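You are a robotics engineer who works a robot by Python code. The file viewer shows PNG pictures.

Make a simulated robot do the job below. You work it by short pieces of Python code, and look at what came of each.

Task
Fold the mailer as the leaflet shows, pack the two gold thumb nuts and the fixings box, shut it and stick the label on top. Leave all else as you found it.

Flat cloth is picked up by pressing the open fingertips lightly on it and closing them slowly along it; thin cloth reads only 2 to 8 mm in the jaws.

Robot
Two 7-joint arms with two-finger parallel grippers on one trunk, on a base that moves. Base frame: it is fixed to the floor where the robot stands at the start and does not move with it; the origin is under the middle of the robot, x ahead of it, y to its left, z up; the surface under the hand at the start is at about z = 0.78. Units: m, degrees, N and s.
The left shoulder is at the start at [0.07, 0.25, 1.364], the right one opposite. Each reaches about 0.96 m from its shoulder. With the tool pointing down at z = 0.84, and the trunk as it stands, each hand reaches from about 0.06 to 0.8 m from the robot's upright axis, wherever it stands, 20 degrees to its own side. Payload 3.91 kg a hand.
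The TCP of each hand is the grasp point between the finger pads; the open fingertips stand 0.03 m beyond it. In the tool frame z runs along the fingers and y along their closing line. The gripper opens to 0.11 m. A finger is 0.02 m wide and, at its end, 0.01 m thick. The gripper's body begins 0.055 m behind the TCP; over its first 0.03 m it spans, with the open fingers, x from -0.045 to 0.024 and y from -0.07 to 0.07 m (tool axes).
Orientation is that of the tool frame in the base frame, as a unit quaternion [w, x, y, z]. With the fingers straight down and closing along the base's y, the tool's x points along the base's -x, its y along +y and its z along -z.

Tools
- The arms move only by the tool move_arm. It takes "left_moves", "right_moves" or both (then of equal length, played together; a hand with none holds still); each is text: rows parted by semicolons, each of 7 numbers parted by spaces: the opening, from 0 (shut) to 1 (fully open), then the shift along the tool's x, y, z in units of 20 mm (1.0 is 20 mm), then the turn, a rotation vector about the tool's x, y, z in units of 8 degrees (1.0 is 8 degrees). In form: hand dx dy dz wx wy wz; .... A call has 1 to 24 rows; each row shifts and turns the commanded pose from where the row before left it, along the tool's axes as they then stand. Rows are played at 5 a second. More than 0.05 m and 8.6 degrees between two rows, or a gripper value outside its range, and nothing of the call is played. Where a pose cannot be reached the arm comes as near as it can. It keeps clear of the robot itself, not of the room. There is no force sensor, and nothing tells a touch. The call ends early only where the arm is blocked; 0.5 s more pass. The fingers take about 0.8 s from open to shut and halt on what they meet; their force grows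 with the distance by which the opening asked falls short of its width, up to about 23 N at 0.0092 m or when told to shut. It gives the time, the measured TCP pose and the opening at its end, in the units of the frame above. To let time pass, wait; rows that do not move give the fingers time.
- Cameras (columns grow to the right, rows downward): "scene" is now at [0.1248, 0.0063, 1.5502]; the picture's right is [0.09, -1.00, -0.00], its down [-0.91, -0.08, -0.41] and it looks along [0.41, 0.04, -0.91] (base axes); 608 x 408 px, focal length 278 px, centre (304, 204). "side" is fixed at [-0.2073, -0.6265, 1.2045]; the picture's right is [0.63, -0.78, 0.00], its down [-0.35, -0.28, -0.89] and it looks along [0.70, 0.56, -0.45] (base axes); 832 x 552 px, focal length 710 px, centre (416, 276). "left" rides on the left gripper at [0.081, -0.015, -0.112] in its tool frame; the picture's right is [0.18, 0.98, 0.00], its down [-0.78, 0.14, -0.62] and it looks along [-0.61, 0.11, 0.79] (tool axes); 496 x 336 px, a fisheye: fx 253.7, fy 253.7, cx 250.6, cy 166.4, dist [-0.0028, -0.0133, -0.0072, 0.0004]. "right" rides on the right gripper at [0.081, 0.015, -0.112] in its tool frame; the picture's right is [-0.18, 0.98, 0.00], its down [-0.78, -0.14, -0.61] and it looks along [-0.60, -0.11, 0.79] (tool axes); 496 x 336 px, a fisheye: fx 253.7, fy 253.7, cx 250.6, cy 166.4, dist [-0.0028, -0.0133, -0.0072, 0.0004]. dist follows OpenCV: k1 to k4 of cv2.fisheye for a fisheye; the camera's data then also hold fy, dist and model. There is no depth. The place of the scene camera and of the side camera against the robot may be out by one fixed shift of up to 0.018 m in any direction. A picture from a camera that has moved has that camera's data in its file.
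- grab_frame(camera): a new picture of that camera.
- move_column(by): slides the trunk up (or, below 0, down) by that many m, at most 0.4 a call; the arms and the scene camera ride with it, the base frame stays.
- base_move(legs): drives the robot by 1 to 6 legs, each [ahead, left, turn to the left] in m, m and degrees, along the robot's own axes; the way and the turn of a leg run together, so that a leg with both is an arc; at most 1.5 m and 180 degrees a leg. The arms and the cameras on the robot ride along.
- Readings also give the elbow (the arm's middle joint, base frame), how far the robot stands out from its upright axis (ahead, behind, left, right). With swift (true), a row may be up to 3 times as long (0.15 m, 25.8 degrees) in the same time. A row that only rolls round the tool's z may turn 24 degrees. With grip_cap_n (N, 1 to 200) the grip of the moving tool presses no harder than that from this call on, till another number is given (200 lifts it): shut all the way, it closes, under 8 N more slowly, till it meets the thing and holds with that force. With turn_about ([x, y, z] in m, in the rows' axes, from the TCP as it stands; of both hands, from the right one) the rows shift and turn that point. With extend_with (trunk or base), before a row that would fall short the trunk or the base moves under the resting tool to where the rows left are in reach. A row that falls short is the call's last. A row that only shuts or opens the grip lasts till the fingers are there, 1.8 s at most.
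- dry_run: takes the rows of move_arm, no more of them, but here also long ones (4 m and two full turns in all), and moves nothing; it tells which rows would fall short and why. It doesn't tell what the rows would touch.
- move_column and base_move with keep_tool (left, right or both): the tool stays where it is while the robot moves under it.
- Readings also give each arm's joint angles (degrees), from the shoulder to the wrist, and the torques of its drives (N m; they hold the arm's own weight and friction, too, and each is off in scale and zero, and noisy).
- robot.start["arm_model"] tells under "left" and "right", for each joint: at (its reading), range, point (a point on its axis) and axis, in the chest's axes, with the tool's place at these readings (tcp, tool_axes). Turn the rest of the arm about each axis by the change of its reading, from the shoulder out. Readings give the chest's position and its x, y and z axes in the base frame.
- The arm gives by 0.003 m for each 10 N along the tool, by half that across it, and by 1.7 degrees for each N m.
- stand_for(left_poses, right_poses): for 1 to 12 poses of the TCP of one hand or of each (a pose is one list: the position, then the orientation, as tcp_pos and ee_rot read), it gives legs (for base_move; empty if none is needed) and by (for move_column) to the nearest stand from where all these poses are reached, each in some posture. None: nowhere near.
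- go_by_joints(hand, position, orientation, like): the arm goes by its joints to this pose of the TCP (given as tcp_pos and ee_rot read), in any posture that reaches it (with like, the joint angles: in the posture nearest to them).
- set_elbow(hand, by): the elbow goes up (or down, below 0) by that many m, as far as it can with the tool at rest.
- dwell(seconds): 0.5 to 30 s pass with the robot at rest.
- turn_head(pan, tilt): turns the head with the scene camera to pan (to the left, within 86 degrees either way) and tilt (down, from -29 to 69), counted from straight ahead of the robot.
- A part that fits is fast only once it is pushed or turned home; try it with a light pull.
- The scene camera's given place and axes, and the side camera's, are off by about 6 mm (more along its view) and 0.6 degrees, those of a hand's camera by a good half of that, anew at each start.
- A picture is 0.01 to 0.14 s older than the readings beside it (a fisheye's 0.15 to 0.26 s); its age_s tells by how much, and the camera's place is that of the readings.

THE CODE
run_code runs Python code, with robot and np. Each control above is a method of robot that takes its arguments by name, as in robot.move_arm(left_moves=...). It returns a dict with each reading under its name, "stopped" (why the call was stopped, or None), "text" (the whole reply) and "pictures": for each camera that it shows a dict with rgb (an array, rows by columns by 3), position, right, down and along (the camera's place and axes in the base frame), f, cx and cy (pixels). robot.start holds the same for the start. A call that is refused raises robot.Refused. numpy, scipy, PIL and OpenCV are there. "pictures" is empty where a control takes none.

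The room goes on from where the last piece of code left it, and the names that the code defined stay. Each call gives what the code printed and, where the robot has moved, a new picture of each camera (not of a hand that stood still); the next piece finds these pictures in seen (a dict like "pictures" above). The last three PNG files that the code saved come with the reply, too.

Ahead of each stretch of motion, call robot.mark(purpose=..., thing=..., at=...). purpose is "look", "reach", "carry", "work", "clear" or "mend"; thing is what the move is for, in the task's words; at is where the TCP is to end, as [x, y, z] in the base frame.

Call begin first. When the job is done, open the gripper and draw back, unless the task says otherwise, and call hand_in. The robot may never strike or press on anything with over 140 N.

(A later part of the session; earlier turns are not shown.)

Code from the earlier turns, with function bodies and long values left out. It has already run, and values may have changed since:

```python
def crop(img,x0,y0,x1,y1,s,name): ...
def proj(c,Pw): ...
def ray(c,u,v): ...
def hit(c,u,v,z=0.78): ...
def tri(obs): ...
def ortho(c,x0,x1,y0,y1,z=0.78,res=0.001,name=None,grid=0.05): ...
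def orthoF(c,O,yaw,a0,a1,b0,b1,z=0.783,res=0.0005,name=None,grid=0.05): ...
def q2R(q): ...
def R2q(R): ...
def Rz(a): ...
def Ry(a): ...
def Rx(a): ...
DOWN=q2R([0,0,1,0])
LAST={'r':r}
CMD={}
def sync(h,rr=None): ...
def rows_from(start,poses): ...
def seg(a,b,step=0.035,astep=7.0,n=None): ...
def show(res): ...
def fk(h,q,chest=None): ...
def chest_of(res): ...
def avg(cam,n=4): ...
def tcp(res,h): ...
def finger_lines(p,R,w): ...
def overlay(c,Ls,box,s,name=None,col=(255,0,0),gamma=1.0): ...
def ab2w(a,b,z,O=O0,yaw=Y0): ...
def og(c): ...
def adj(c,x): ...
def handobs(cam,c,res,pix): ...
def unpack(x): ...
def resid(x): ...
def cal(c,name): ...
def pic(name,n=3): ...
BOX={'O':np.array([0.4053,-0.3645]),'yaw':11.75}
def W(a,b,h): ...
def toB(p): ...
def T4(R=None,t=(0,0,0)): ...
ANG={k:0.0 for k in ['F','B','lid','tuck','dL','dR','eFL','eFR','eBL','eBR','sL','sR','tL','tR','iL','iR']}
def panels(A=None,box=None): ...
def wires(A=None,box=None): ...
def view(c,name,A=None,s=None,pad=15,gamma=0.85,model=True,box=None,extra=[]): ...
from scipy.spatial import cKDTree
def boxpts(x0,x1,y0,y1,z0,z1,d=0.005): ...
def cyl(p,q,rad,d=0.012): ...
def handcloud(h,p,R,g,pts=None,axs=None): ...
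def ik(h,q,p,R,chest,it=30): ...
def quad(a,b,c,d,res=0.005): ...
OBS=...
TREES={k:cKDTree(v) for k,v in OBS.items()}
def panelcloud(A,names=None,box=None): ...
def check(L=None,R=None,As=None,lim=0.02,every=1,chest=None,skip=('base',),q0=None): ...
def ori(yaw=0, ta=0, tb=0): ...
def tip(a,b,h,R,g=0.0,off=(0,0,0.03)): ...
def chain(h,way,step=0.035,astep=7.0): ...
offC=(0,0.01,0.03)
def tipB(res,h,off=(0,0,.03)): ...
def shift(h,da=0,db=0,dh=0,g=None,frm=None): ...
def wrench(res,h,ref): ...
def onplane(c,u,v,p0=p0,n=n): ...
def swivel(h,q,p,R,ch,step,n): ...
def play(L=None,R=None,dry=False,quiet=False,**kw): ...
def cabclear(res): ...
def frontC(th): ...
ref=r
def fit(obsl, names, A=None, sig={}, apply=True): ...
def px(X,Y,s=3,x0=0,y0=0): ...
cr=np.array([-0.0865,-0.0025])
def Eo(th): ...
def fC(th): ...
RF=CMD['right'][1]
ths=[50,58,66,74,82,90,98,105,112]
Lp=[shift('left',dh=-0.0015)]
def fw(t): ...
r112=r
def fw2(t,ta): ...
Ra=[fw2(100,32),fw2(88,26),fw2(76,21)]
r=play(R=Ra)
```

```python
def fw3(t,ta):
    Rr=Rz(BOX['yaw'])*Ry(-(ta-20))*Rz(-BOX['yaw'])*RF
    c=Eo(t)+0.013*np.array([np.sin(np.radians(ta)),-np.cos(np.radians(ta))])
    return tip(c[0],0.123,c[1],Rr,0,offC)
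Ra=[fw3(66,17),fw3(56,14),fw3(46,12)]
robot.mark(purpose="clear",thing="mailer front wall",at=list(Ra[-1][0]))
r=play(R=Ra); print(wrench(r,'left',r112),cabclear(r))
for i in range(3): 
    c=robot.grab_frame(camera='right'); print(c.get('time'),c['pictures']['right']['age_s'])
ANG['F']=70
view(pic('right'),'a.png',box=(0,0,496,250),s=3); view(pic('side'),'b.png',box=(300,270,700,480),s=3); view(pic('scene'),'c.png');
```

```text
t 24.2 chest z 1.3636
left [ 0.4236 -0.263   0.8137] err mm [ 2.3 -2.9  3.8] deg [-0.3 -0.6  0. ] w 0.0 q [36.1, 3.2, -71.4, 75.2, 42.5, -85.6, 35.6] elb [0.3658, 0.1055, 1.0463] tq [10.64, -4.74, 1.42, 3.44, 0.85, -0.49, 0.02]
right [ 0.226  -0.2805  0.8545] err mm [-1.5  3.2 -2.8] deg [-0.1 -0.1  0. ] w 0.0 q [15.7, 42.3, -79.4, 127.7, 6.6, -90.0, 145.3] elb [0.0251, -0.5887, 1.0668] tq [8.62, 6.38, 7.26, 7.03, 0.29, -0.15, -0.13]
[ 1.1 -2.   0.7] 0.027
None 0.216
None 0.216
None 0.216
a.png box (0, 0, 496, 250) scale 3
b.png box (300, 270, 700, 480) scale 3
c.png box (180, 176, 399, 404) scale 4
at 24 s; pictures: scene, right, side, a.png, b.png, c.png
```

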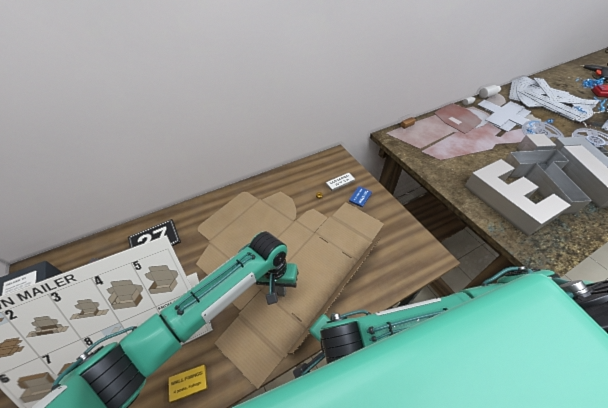

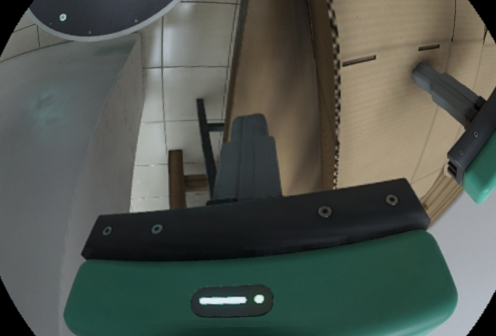

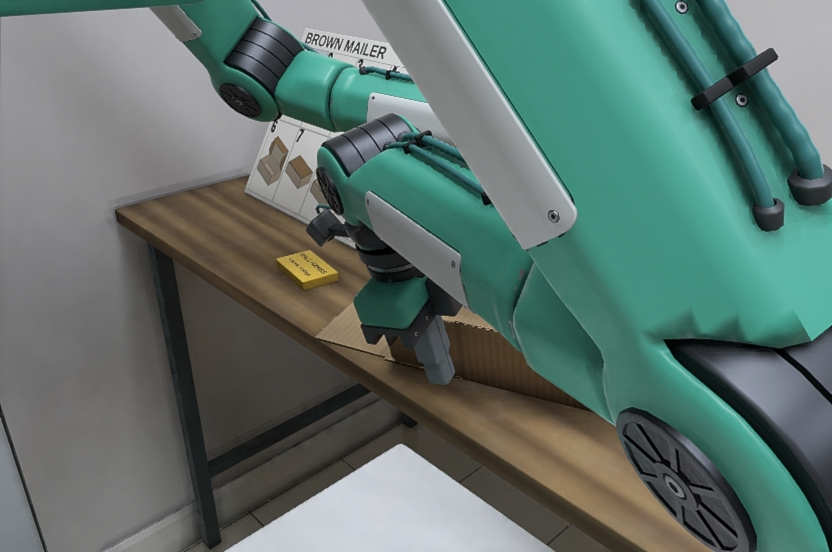

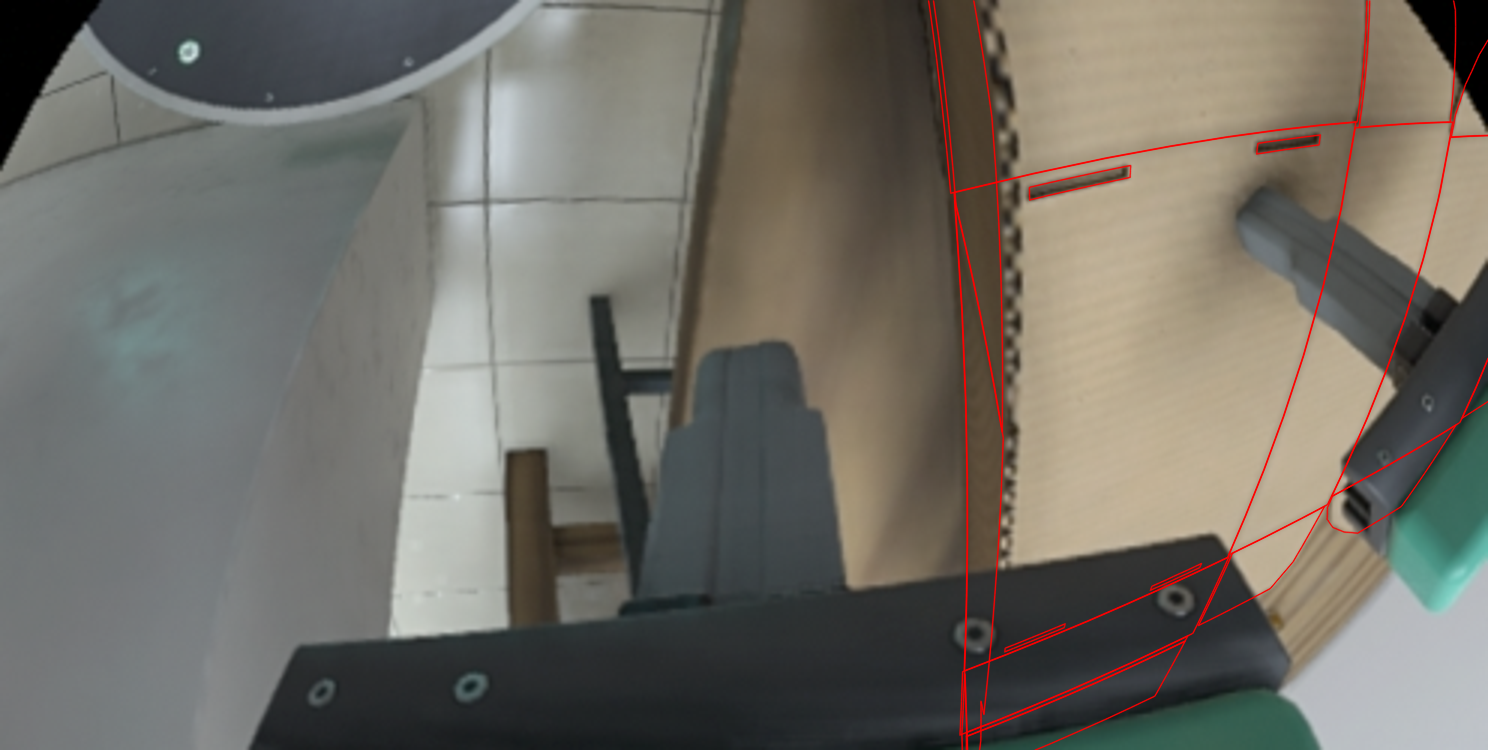

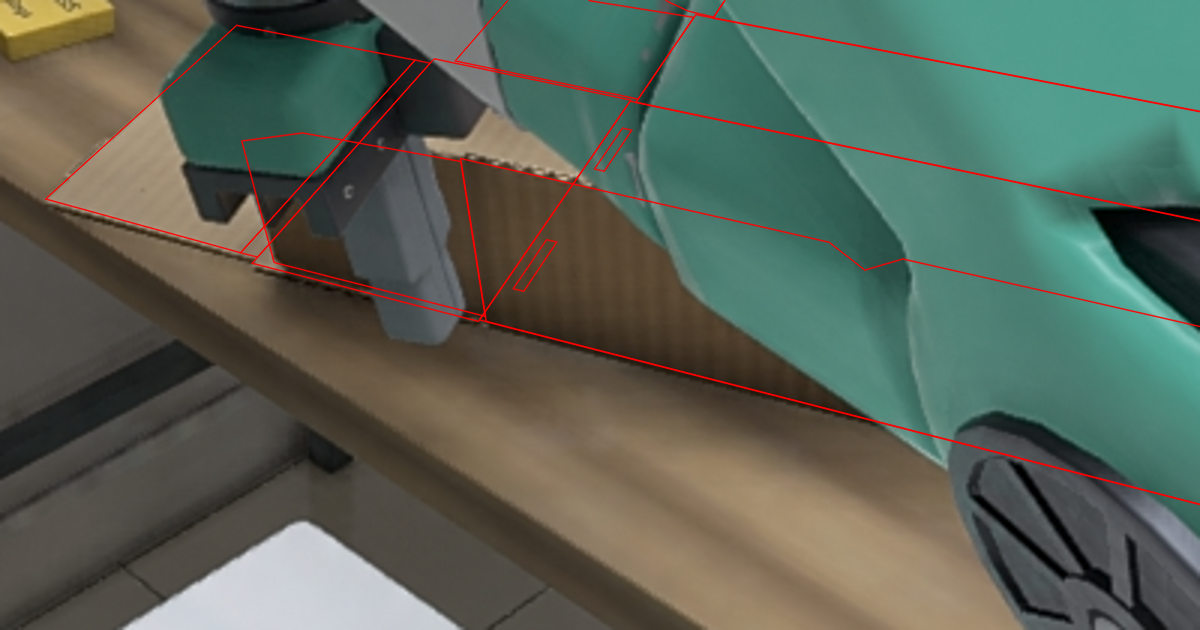

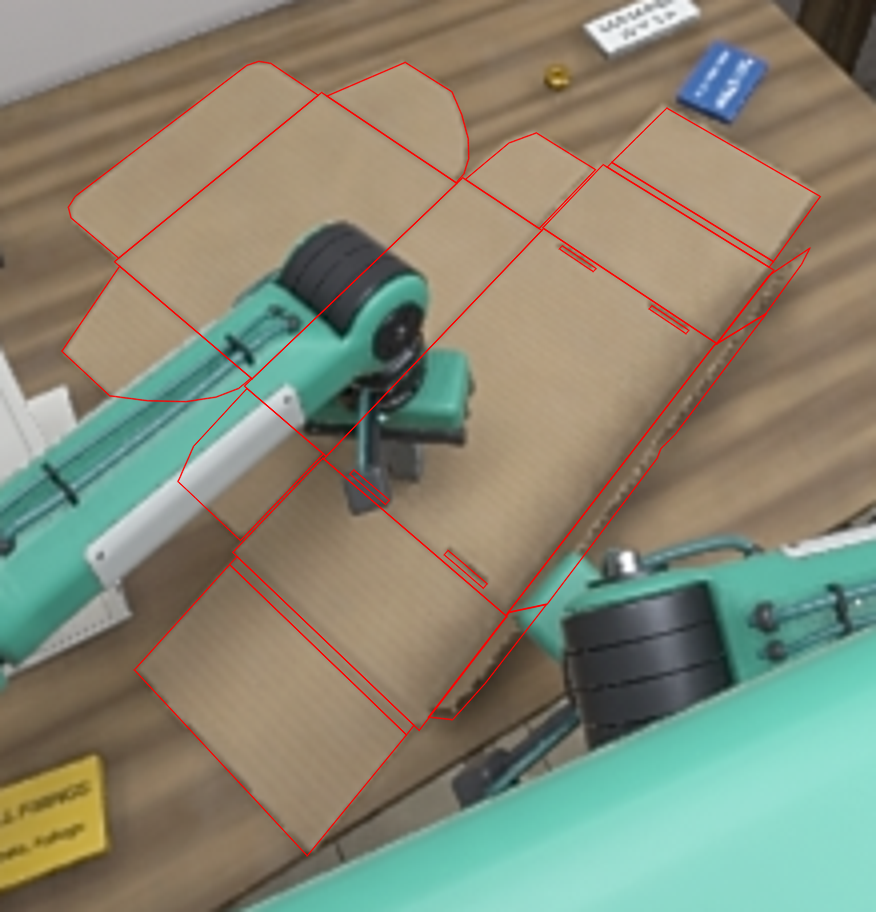

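```python
ANG['F']=73
def fwp(t,b,ta,rad=0.072,yaw=-85):
    tt=np.radians(t); Rr=ori(yaw,ta=ta)
    c=cr+rad*np.array([-np.cos(tt),np.sin(tt)])+0.0012*np.array([-np.sin(tt),-np.cos(tt)])
    return tip(c[0],b,c[1],Rr,0,offC)
pre=chain('right',[fwp(60,-0.01,18,yaw=-90)])
ths=[72,84,96,108,118,126,131,120,105,90,78]
Ra=pre+[fwp(t,-0.01,22,yaw=-90) for t in ths]
check(None,Ra,As=[{'F':73}]*len(pre)+[{'F':t} for t in ths],lim=0.05)
play(R=Ra,dry=True)
```

```text
left q [ 36.   3. -71.  74.  43. -85.  35.] elbow [0.364 0.103 1.045]
right q [ 23.  63. -71. 123.  27. -54. 131.] elbow [-0.009 -0.677  1.183]
left fing - B 40mm@0; left fing - sL 16mm@0; right fing - F 1mm@11; right fing - eFL 35mm@0; left body - F 19mm@12; left body - eFL 43mm@11; HANDS Lbody Rbody 36mm@11; left fing - F 47mm@11
every row is in reach
at 24 s; pictures: scene, side
```

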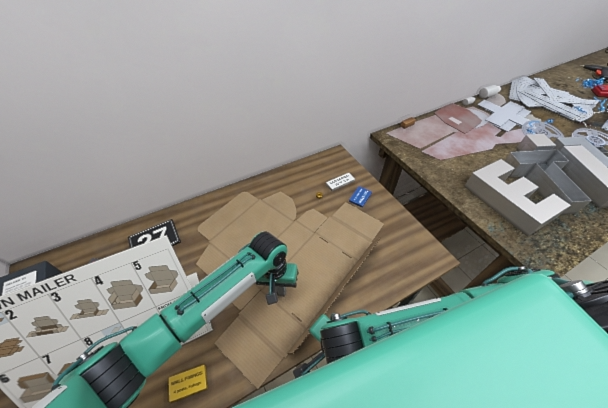

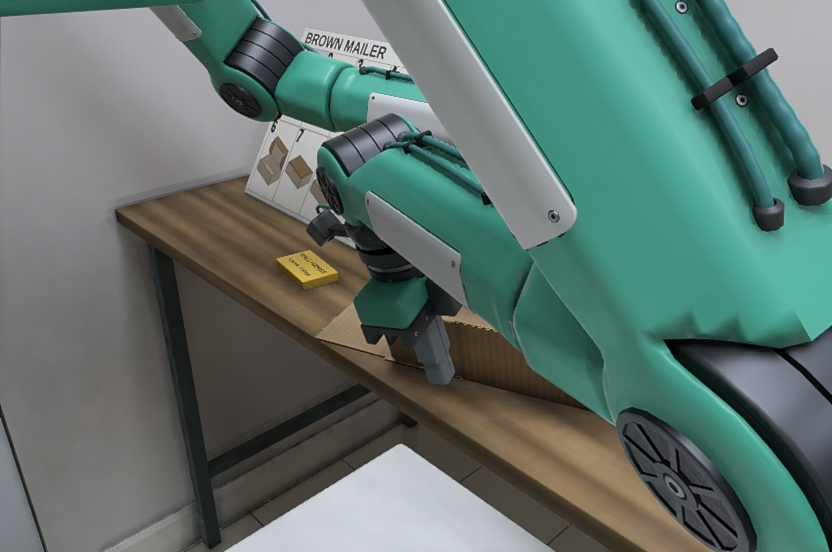

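```python
robot.mark(purpose="work",thing="mailer front wall",at=list(Ra[-1][0]))
r=play(R=Ra); print(cabclear(r))
ANG['F']=90
view(pic('right'),'a.png',box=(0,0,496,250),s=3); view(pic('side'),'b.png',box=(300,270,832,552),s=3); view(pic('scene'),'c.png');
```

```text
t 27.7 chest z 1.3637
left [ 0.4238 -0.2632  0.8137] err mm [ 2.5 -3.1  3.8] deg [-0.3 -0.6  0. ] w 0.0 q [36.1, 3.2, -71.5, 75.1, 42.4, -85.4, 35.5] elb [0.3678, 0.105, 1.0425] tq [10.06, -3.88, 1.24, 3.98, 0.92, -0.52, 0.04]
right [ 0.3013 -0.4093  0.8754] err mm [ 1.8 -0.6  0.1] deg [ 0.1 -0.1 -0.2] w 0.0 q [22.0, 63.0, -70.9, 123.6, 25.8, -54.1, 131.3] elb [-0.0078, -0.6763, 1.183] tq [10.16, 11.74, 9.91, 5.07, 0.36, 0.1, -0.25]
0.137
a.png box (0, 0, 496, 250) scale 3
b.png box (300, 270, 832, 552) scale 3
c.png box (180, 176, 399, 405) scale 4
at 28 s; pictures: scene, right, side, a.png, b.png, c.png
```

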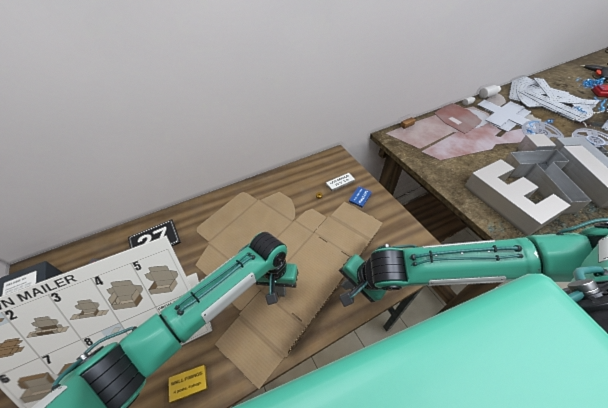

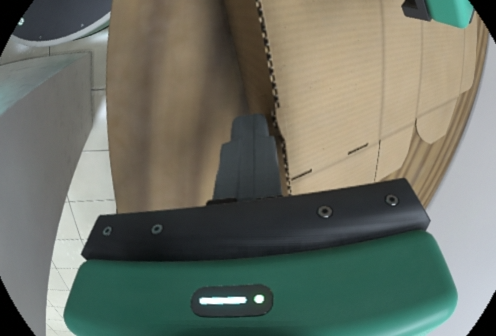

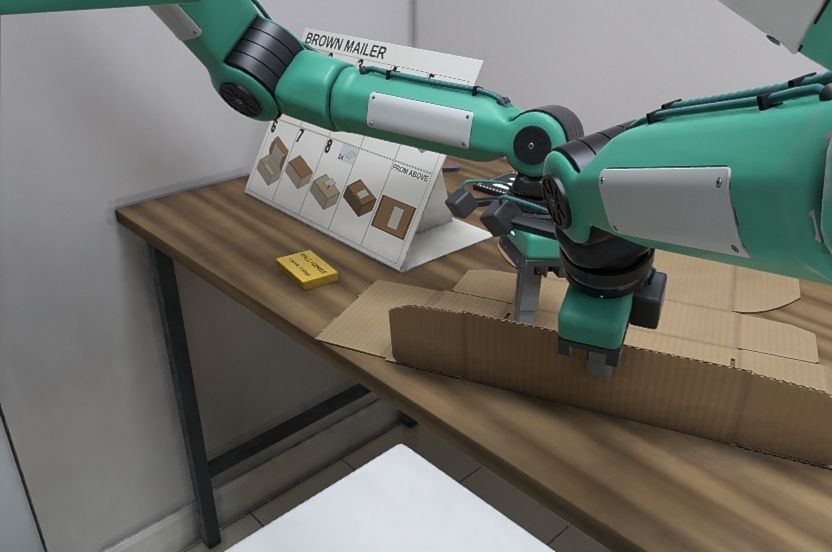

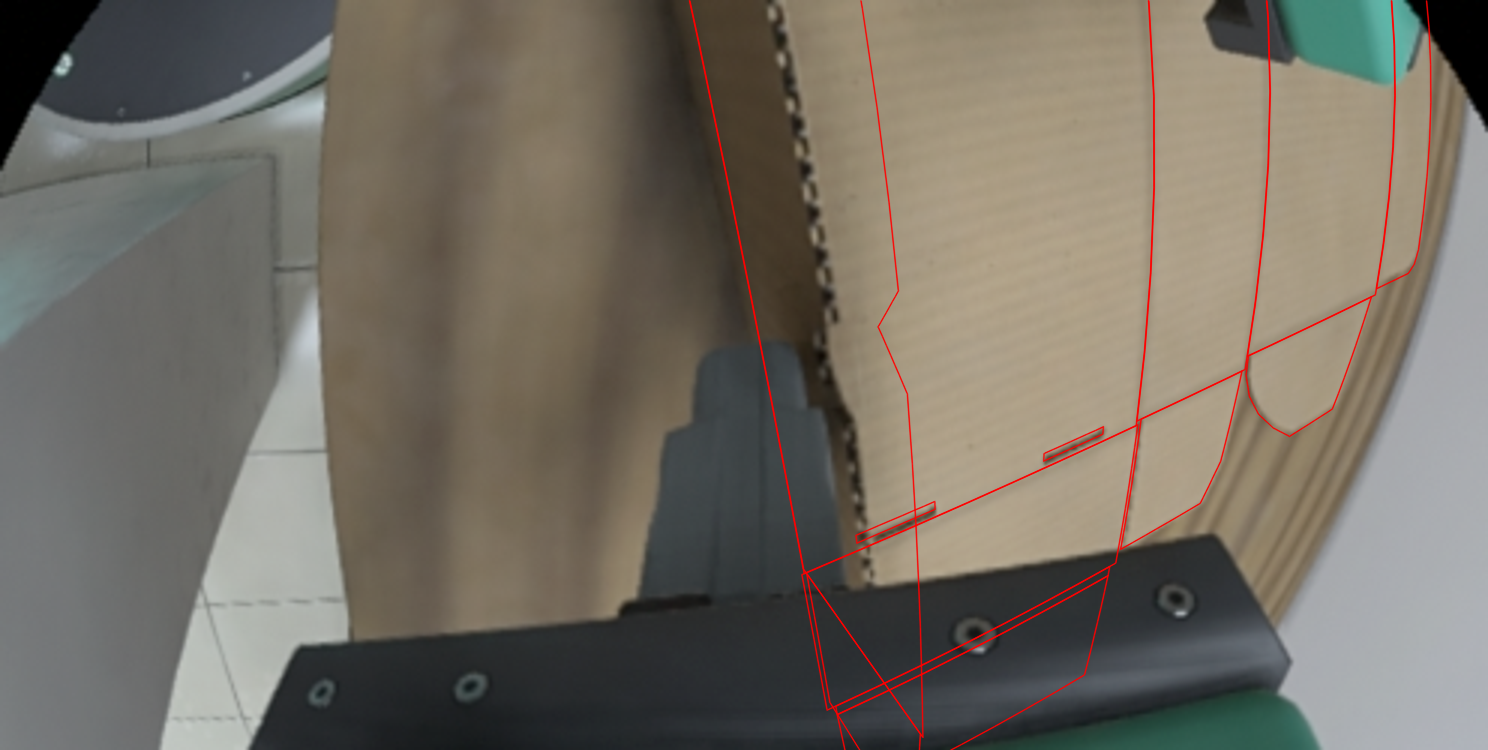

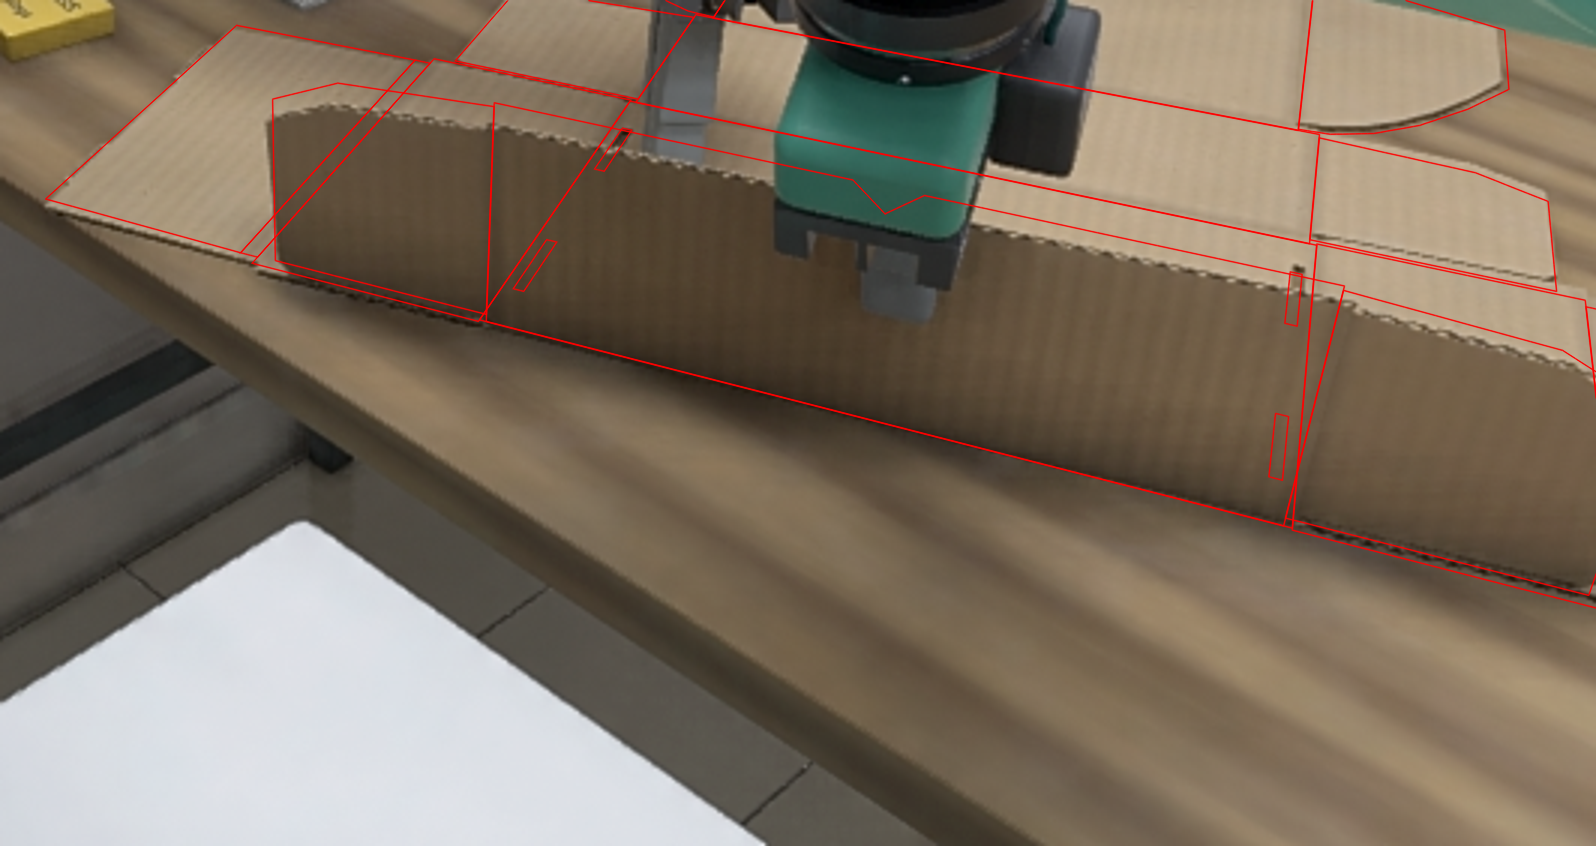

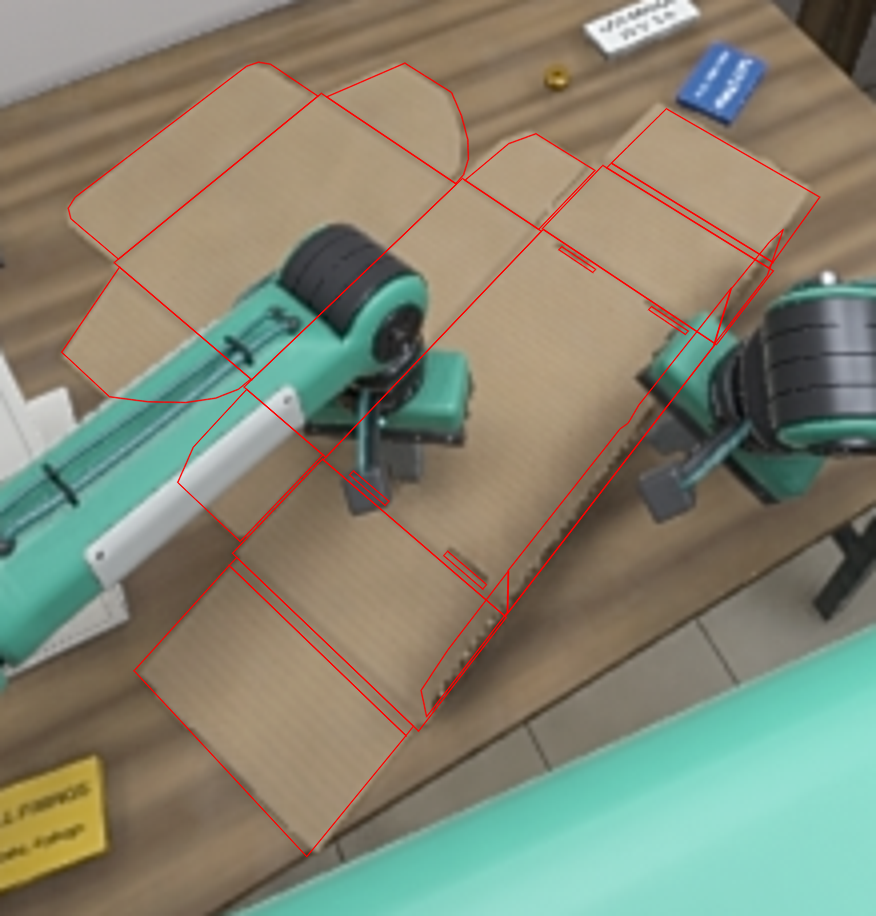

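```python
ANG['F']=81
cS=pic('scene'); cD=pic('side')
fit([(cD,'base',(-.0865,.1325),px(484,322,3,300,270)),(cD,'base',(.0865,-.1325),px(1312,236,3,300,270)),(cD,'eBR',(.082,.07),px(1546,192,3,300,270)),
     (cD,'dR',(.079,.074),px(1502,82,3,300,270)),(cD,'iL',(.085,.0805),px(49,203,3,300,270)),(cD,'F',(.0875,-.13),px(494,126,3,300,270)),(cD,'F',(.0875,.13),px(1347,304,3,300,270))],['x','y','yaw','F'])
def reach(p,Rr,h,base,dz):
    sh=np.array(base[:2])+Rz(base[2]).apply([0.069,0.25 if h=='left' else -0.25,0])[:2]
    return np.linalg.norm(p+Rr.apply([0,0,-0.19])-[*sh,1.364+dz])
PP={'P1':tip(.232,-.198,0,ori()),'P2':tip(.25,-.14,.03,ori(ta=22,tb=40)),'P3':tip(.1,-.1,.13,ori(ta=-12,tb=45)),'P4':tip(0,-.32,0,ori()),'P5':tip(0,-.25,.06,ori(tb=20)),'P6':tip(.1,-.19,.04,ori(tb=45)),'nut':[np.array([.66,-.59,.813]),ori(),0]}
for base,dz in [((0,-.062,-15),0),((0,-.062,-15),-.12),((.08,-.095,-15),0),((.08,-.095,-15),-.07),((.05,-.09,-10),-.07)]:
    print(base,dz,{k:round(reach(v[0],v[1],'right',base,dz),3) for k,v in PP.items()})
```

```text
{'x': np.float64(2.9), 'y': np.float64(-0.3), 'yaw': np.float64(0.8), 'F': np.float64(0.7)} res [ 0.6 -0.8  1.3  0.8 -1.   0.3 -0.4 -0.1 -0.5 -0.3 -2.1 -1.2  1.5  0.3]
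{'O': array([ 0.41895132, -0.36797905]), 'yaw': np.float64(15.551229963762307)} {'F': 82}
(0, -0.062, -15) 0 {'P1': np.float64(0.801), 'P2': np.float64(0.824), 'P3': np.float64(0.729), 'P4': np.float64(0.713), 'P5': np.float64(0.694), 'P6': np.float64(0.8), 'nut': np.float64(0.797)}
(0, -0.062, -15) -0.12 {'P1': np.float64(0.755), 'P2': np.float64(0.774), 'P3': np.float64(0.688), 'P4': np.float64(0.661), 'P5': np.float64(0.649), 'P6': np.float64(0.75), 'nut': np.float64(0.751)}
(0.08, -0.095, -15) 0 {'P1': np.float64(0.726), 'P2': np.float64(0.749), 'P3': np.float64(0.651), 'P4': np.float64(0.642), 'P5': np.float64(0.621), 'P6': np.float64(0.726), 'nut': np.float64(0.721)}
(0.08, -0.095, -15) -0.07 {'P1': np.float64(0.694), 'P2': np.float64(0.715), 'P3': np.float64(0.622), 'P4': np.float64(0.606), 'P5': np.float64(0.588), 'P6': np.float64(0.691), 'nut': np.float64(0.689)}
(0.05, -0.09, -10) -0.07 {'P1': np.float64(0.701), 'P2': np.float64(0.723), 'P3': np.float64(0.63), 'P4': np.float64(0.614), 'P5': np.float64(0.597), 'P6': np.float64(0.7), 'nut': np.float64(0.697)}
at 28 s; pictures: none, as the robot has not moved
```

```python
def oriAz(az,tilt,cam):
    # finger's face looks toward box azimuth az; fingers lean so that they point toward az by tilt; cam: 'in','out' or yaw offset
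    yw={'out':0,'in':180}.get(cam,cam)
    return Rz(BOX['yaw']+az)*Ry(-tilt)*Rz(yw)*DOWN
RHW=oriAz(-90,35,'out'); print(RHW.apply([0,0,1]),RHW.apply([1,0,0]))
HG=0.72
offH=(0.01,0,0.03)
dworld=np.array([0.08,-0.033,0])
def minus(t): return [t[0]-dworld,t[1],t[2]]
AZD=58.4
nD=np.array([np.cos(np.radians(AZD)),np.sin(np.radians(AZD))]); ED=np.array([0.1755+0.061,-0.122-0.071])
offX=(0.01,0,0.03)
Lp=chain('left',[shift('left',dh=0.03),tip(0.01,0.16,0.09,oriAz(-70,10,'out'),0.3),minus(tip(-0.0,0.21,0.10,RHW,HG,offH))])
Rp=chain('right',[shift('right',da=-0.005,dh=0.045),minus(tip(*(ED-0.012*nD),0.08,oriAz(AZD,0,'in'),0,offX))],step=0.04)
print(len(Lp),len(Rp)); q=check(Lp,Rp,lim=0.04); play(Lp,Rp,dry=True)
ch=chest_of(LAST['r']); ch2=(ch[0]+dworld+[0,0,-0.03],ch[1])
L2p=seg([Lp[-1][0]+dworld,Lp[-1][1],HG],tip(-0.005,0.205,0.0,RHW,HG,offH)); R2p=seg([Rp[-1][0]+dworld,Rp[-1][1],0],tip(*(ED-0.004*nD),-0.002,oriAz(AZD,0,'in'),0,offX))
check(L2p,R2p,chest=ch2,q0=q,lim=0.04)
check(L2p[-1:]*3,None,As=[{'B':b} for b in (100,115,130)],chest=ch2,q0=q,lim=0.04)
```

```text
[ 0.15377577 -0.55257845 -0.81915204] [-0.21961457  0.78916381 -0.57357644]
9 11
left q [ 26.  37. -86. 129.  10. -63.  33.] elbow [0.327 0.344 1.067]
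right q [ 54.  25. -64.  59.  58. -81. 120.] elbow [ 0.256 -0.549  1.155]
left fing - sL 30mm@0; right fing - F 10mm@0; left fing - eFL 33mm@6
every row is in reach
left q [ 22.  35. -88. 119.   5. -54.  33.] elbow [0.388 0.304 1.022]
right q [ 52.  21. -65.  51.  57. -75. 117.] elbow [ 0.344 -0.556  1.108]
left fing - eFL 29mm@2; left fing - sL 1mm@2; left fing - tL 13mm@2; left fing - iL 19mm@2; right fing - dR 4mm@2; left body - eFL 33mm@2
left q [ 22.  35. -88. 119.   5. -54.  33.] elbow [0.388 0.304 1.022]
right q [  5.  66. -61. 136.  16. -60. 135.] elbow [ 0.012 -0.707  1.157]
left fing - eFL 29mm@0; left fing - eBL 1mm@2; left fing - sL 1mm@0; left fing - tL 13mm@0; left fing - iL 19mm@0; left body - eFL 33mm@0; left body - eBL 26mm@0; left body - dL 20mm@2; right fing - F 9mm@0; right body - lid 13mm@2; right body - tuck 4mm@2; right cam - tuck 25mm@2; right arm - tuck 3mm@2
at 28 s; pictures: scene, side
```

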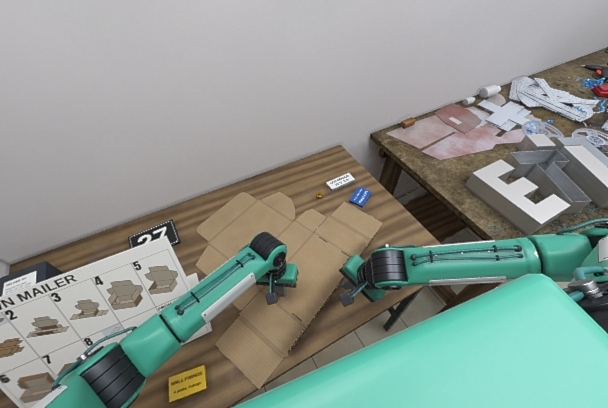

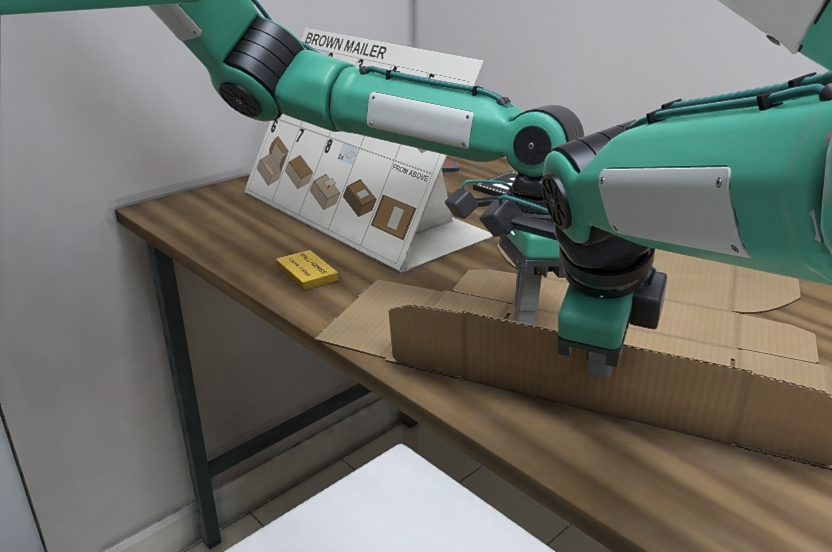

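```python
OBS['wall']=np.concatenate([quad([-0.4,0.505+0.053,0.75],[1.05,0.505-0.14,0.75],[1.05,0.505-0.14,1.5],[-0.4,0.505+0.053,1.5],0.015),
                            quad([1.015,0.37,0.78],[0.85,-0.87,0.78],[0.85,-0.87,1.5],[1.015,0.37,1.5],0.015)])
TREES['wall']=cKDTree(OBS['wall'])
HG=0.55; RHW=oriAz(-90,38,'out')
HOLD=tip(-0.02,0.213,0.0,RHW,HG,offH)
Lp=chain('left',[shift('left',dh=0.03),tip(-0.03,0.17,0.12,oriAz(-70,10,'out'),0.3)],step=0.02)
q=check(Lp,Rp,lim=0.04); play(Lp,Rp,dry=True)
L2p=chain([Lp[-1][0]+dworld,Lp[-1][1],0.3],[shift('left',dh=0.03,frm=HOLD),HOLD])
check(L2p,R2p,chest=ch2,q0=q,lim=0.06)
check(L2p[-1:]*3,R2p[-1:],As=[{'B':b} for b in (100,115,130)],chest=ch2,q0=q,lim=0.03)
```

```text
left q [ 36.  14. -78. 112.  32. -96.  45.] elbow [0.375 0.179 1.049]
right q [ 54.  25. -64.  59.  58. -81. 120.] elbow [ 0.256 -0.549  1.155]
left fing - sL 19mm@0; right fing - F 10mm@0; HANDS Larm Rcam 31mm@3; HANDS Lbody Rcam 23mm@4
every row is in reach
left q [ 22.  36. -91. 120.  -1. -51.  38.] elbow [0.385 0.312 1.025]
right q [ 52.  21. -65.  51.  57. -75. 117.] elbow [ 0.344 -0.556  1.108]
left arm - leaflet 54mm@0; right fing - dR 4mm@2; right fing - eBR 50mm@2; left fing - eFL 24mm@5; left fing - sL 1mm@5; left fing - tL 6mm@5; left fing - iL 12mm@5; left body - eFL 32mm@5; left body - iL 58mm@5; left cam - table 45mm@5
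left q [ 21.  36. -90. 120.  -1. -51.  37.] elbow [0.382 0.313 1.023]
right q [ 52.  21. -65.  51.  57. -75. 117.] elbow [ 0.343 -0.556  1.108]
left fing - eFL 24mm@0; left fing - sL 1mm@0; left fing - tL 6mm@0; left fing - iL 12mm@0; right arm - lid 14mm@0; right arm - tuck 3mm@1; right arm - dR 1mm@0; left fing - eBL 20mm@2
at 28 s; pictures: scene, side
```

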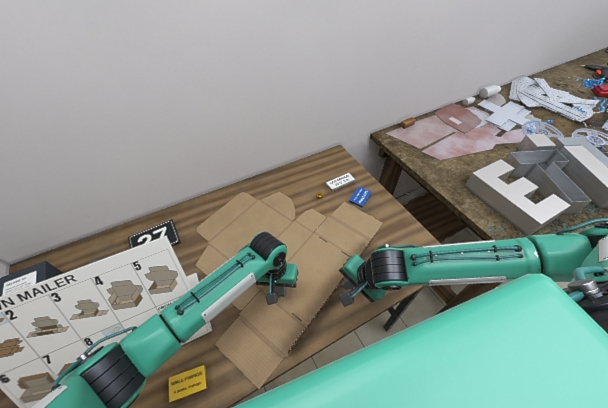

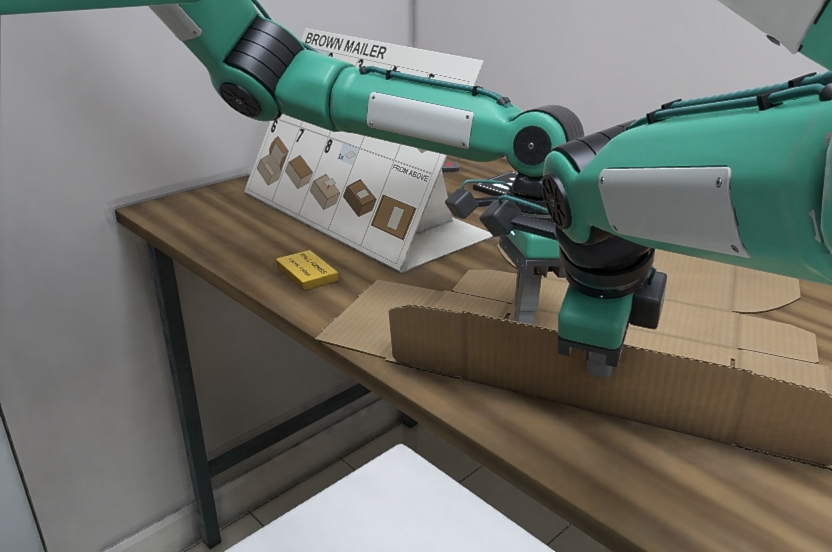

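```python
Rp=chain('right',[shift('right',da=-0.006,db=-0.05,dh=0.045),minus(tip(*(ED-0.012*nD),0.08,oriAz(AZD,0,'in'),0,offX))],step=0.04)
check(Lp,Rp,lim=0.04)
robot.mark(purpose="reach",thing="mailer lid and back wall",at=list(Rp[-1][0]+dworld))
r=play(Lp,Rp)
if not r['stopped']:
    r=robot.base_move(legs=[[0.0858,-0.0115,0]]); print(r['stopped'],r['robot x, y, heading'])
    r=robot.move_column(by=-0.03); LAST['r']=r; sync('left'); sync('right'); show(r)
    view(pic('right'),'a.png',box=(0,0,496,250),s=3); view(pic('left'),'b.png',box=(0,0,496,250),s=3); view(pic('scene'),'c.png');
```

```text
left q [ 36.  14. -78. 112.  32. -96.  45.] elbow [0.375 0.179 1.049]
right q [ 55.  26. -65.  59.  59. -80. 120.] elbow [ 0.256 -0.551  1.157]
left fing - sL 19mm@0; right fing - F 10mm@0
t 30.9 chest z 1.3653
left [ 0.3404 -0.2061  0.9319] err mm [-1.   1.9 -1.2] deg [0.1 0.2 0.1] w 0.033 q [35.4, 14.1, -78.0, 112.8, 31.4, -96.7, 45.2] elb [0.3746, 0.1801, 1.0496] tq [13.92, -3.75, 5.99, 6.64, -0.11, 0.03, 0.04]
right [ 0.6134 -0.4755  0.8939] err mm [0.9 3.2 0.3] deg [-0.1  0.1 -0.3] w 0.0 q [54.5, 26.2, -65.6, 60.6, 59.0, -80.4, 121.6] elb [0.2533, -0.5536, 1.1577] tq [25.23, 2.76, 10.29, 2.44, 0.41, -0.12, -0.26]
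None [0.0783, -0.0928, -14.7]
t 33.7 chest z 1.3384
left [ 0.4189 -0.2397  0.9018] err mm [0. 0. 0.] deg [0. 0. 0.] w 0.033 q [35.3, 14.1, -78.1, 112.4, 31.1, -96.3, 45.1] elb [0.4524, 0.1462, 1.0198] tq [13.62, -2.99, 6.02, 6.15, -0.06, 0.13, -0.05]
right [ 0.6907 -0.5084  0.8652] err mm [0. 0. 0.] deg [0. 0. 0.] w 0.0 q [54.4, 26.1, -65.7, 60.3, 59.1, -80.1, 121.5] elb [0.3327, -0.5848, 1.131] tq [25.65, 3.89, 11.29, 2.63, 0.44, -0.07, -0.23]
a.png box (0, 0, 496, 250) scale 3
b.png box (0, 0, 496, 250) scale 3
c.png box (176, 188, 410, 408) scale 5
at 34 s; pictures: scene, right, left, side, a.png, b.png, c.png
```

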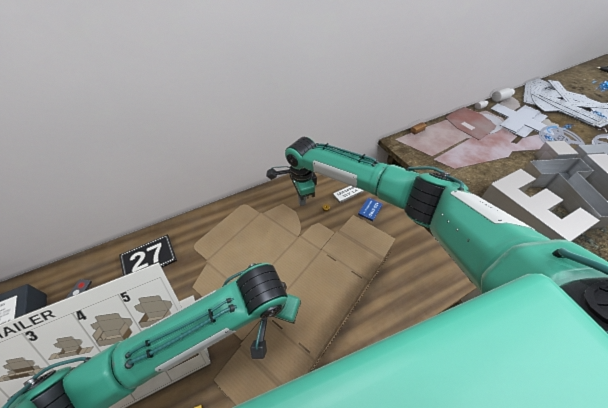

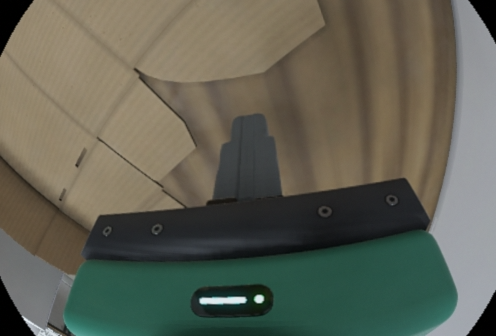

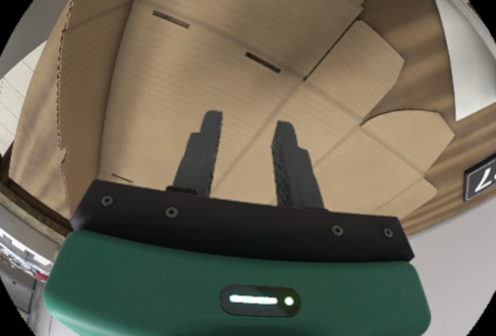

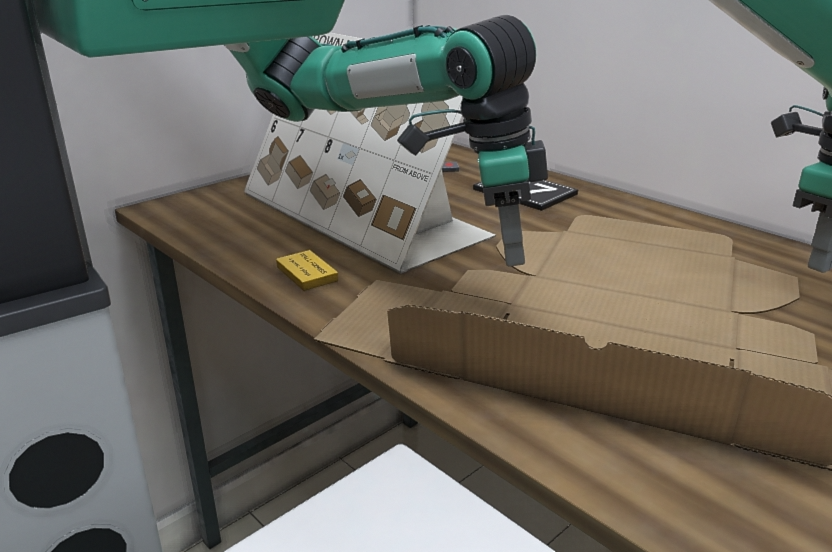

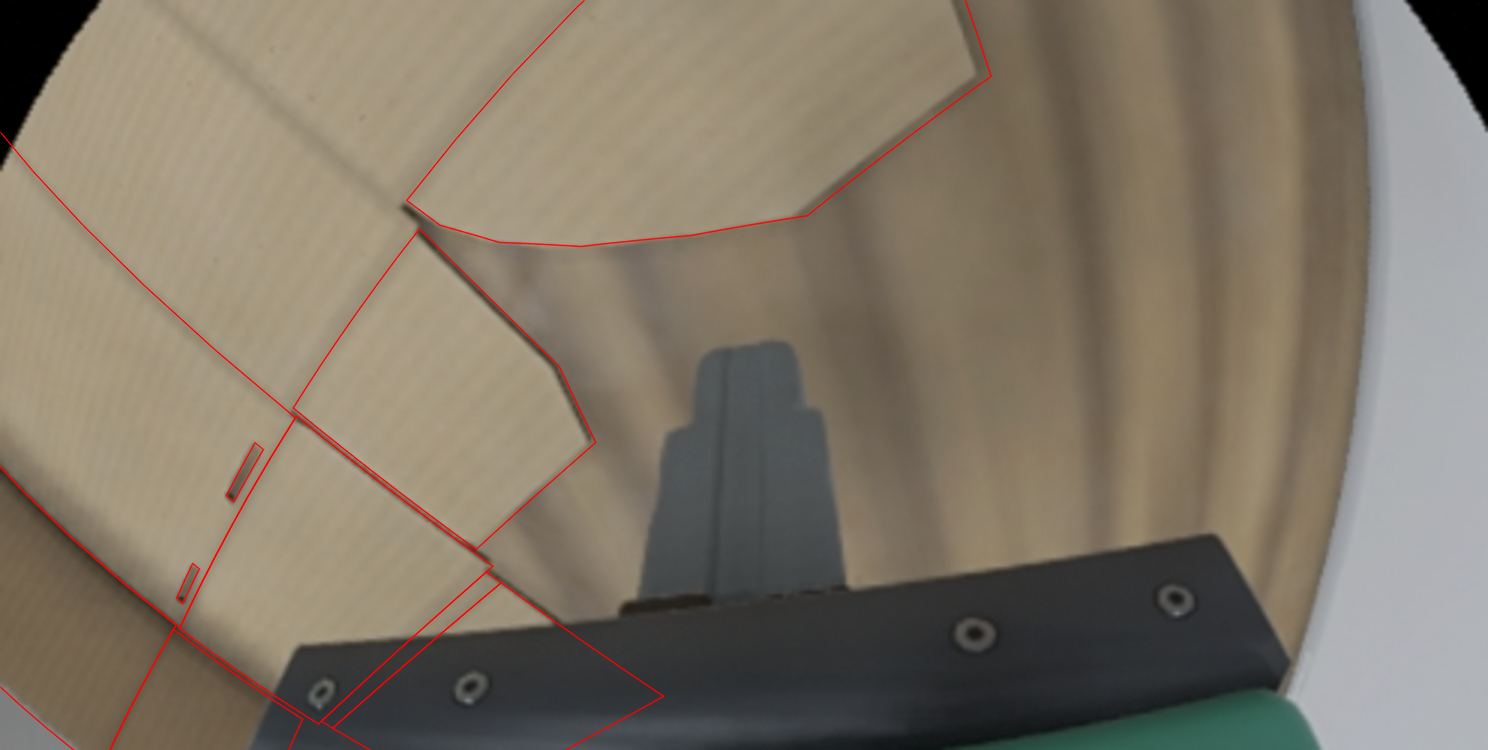

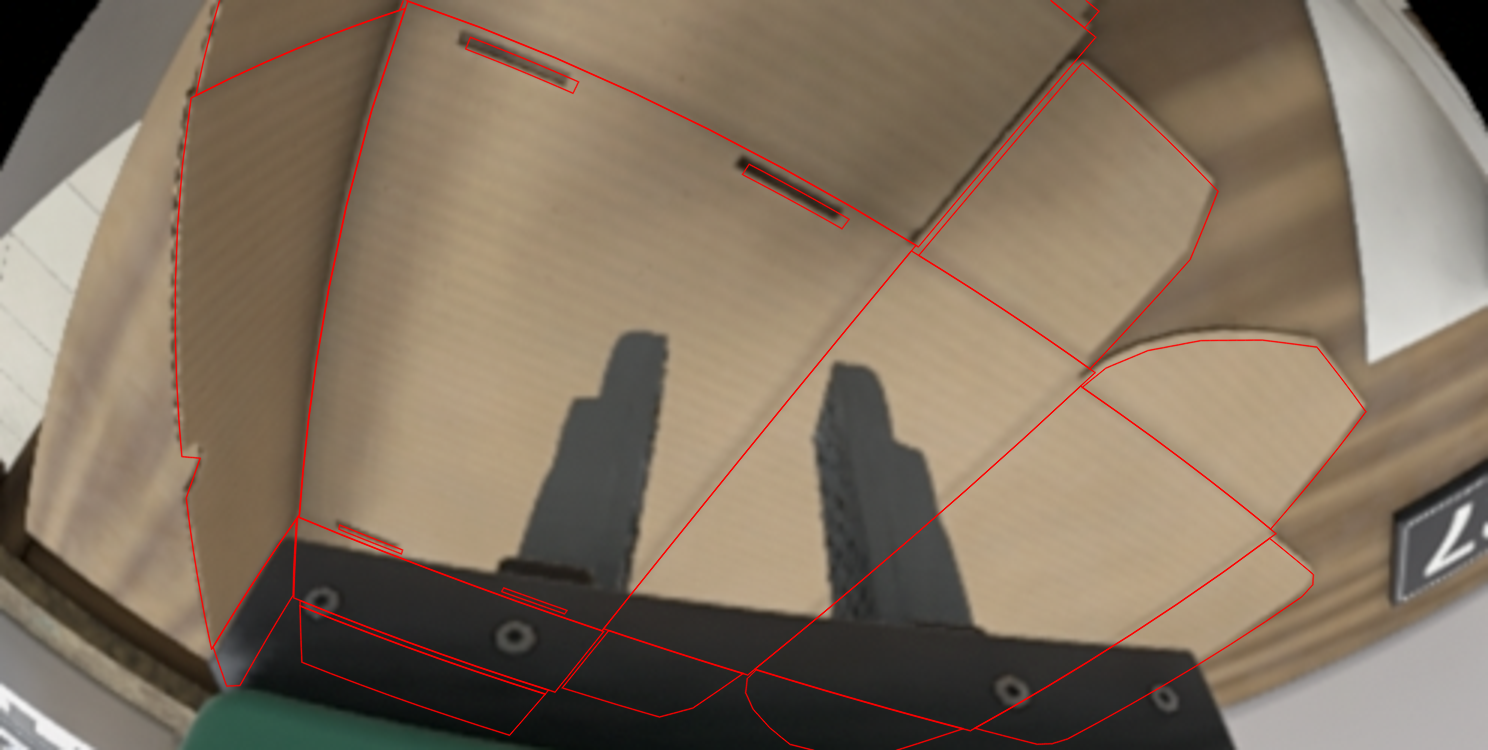

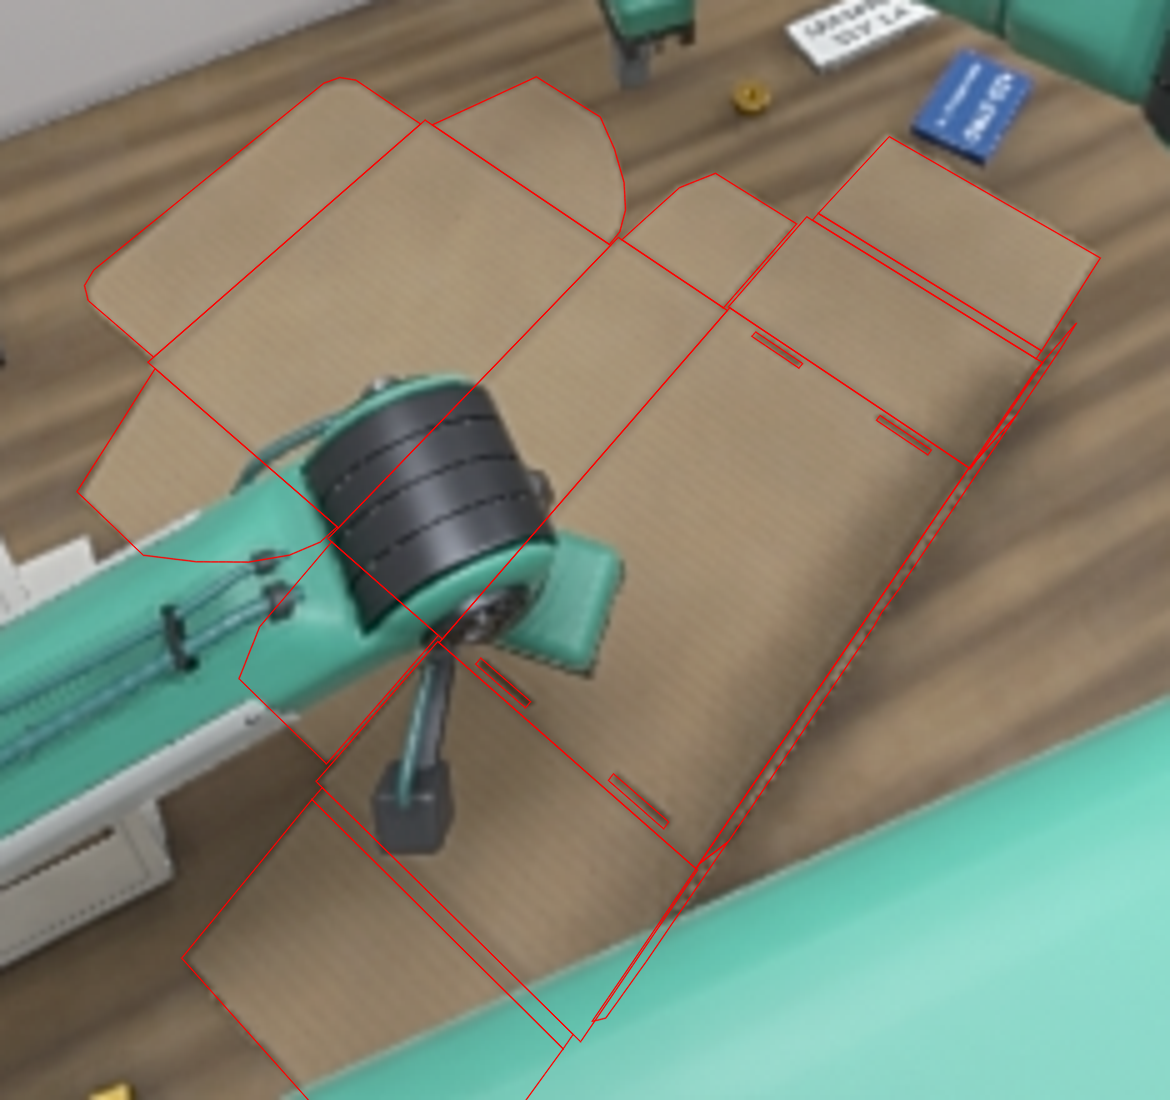

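```python
HOLD=tip(-0.02,0.208,0.0,RHW,HG,offH)
RD=oriAz(AZD,0,'in')
Lp=chain('left',[shift('left',dh=0.03,frm=HOLD),shift('left',dh=0.003,frm=HOLD)],step=0.025)
Rp=chain('right',[tip(*(ED-0.007*nD),0.001,RD,0,offX)],step=0.012)
check(Lp,Rp,lim=0.04)
robot.mark(purpose="reach",thing="mailer lid flap",at=list(Rp[-1][0]))
r=play(Lp,Rp); ref=r
print(tipB(r,'left',offH).round(4),tipB(r,'right',offX).round(4))
def touch(hs,steps,off):
    global r
    for d in steps:
        r=play(*[[shift(h,dh=-d)] if h in hs else None for h in ('left','right')],quiet=True)
        for h in list(hs):
            f=wrench(r,h,ref); print(h,'cmd',toB(CMD[h][0]+CMD[h][1].apply(off[h])).round(4),'meas',tipB(r,h,off[h]).round(4),f)
touch(['left','right'],[0.003],{'left':offH,'right':offX})
```

```text
left q [ 22.  35. -91. 119.  -1. -51.  38.] elbow [0.386 0.307 1.026]
right q [ 53.  21. -66.  50.  58. -74. 117.] elbow [ 0.344 -0.555  1.116]
right fing - dR 7mm@4; left fing - eFL 24mm@6; left fing - sL 3mm@6; left fing - tL 12mm@6; left fing - iL 18mm@6; left body - eFL 31mm@6
t 36.3 chest z 1.3359
left [ 0.3402 -0.1622  0.8169] err mm [-0.9  0.6  0.5] deg [-0.4  0.2  0.1] w 0.0609 q [21.5, 35.9, -90.9, 120.0, -1.3, -51.9, 37.9] elb [0.386, 0.3107, 1.0208] tq [7.56, 3.15, 3.43, 8.05, -0.24, 0.45, 0.0]
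right [ 0.6933 -0.5065  0.8162] err mm [-0.5  0.3  1.6] deg [0.  0.2 0.2] w 0.0 q [52.4, 22.4, -65.8, 52.3, 57.7, -75.3, 117.6] elb [0.3391, -0.5608, 1.1127] tq [26.39, 3.51, 10.16, 3.98, 0.54, -0.29, -0.21]
[-0.0208  0.2086  0.0036] [ 0.2323 -0.1984  0.0026]
left cmd [-0.02   0.208  0.   ] meas [-0.0194  0.2083  0.0015] [0.6 2.3 2. ]
right cmd [ 0.2328 -0.199  -0.002 ] meas [ 0.2323 -0.1988 -0.0033] [ 1.3 -0.4 -1.8]
at 37 s; pictures: scene, right, left, side
```

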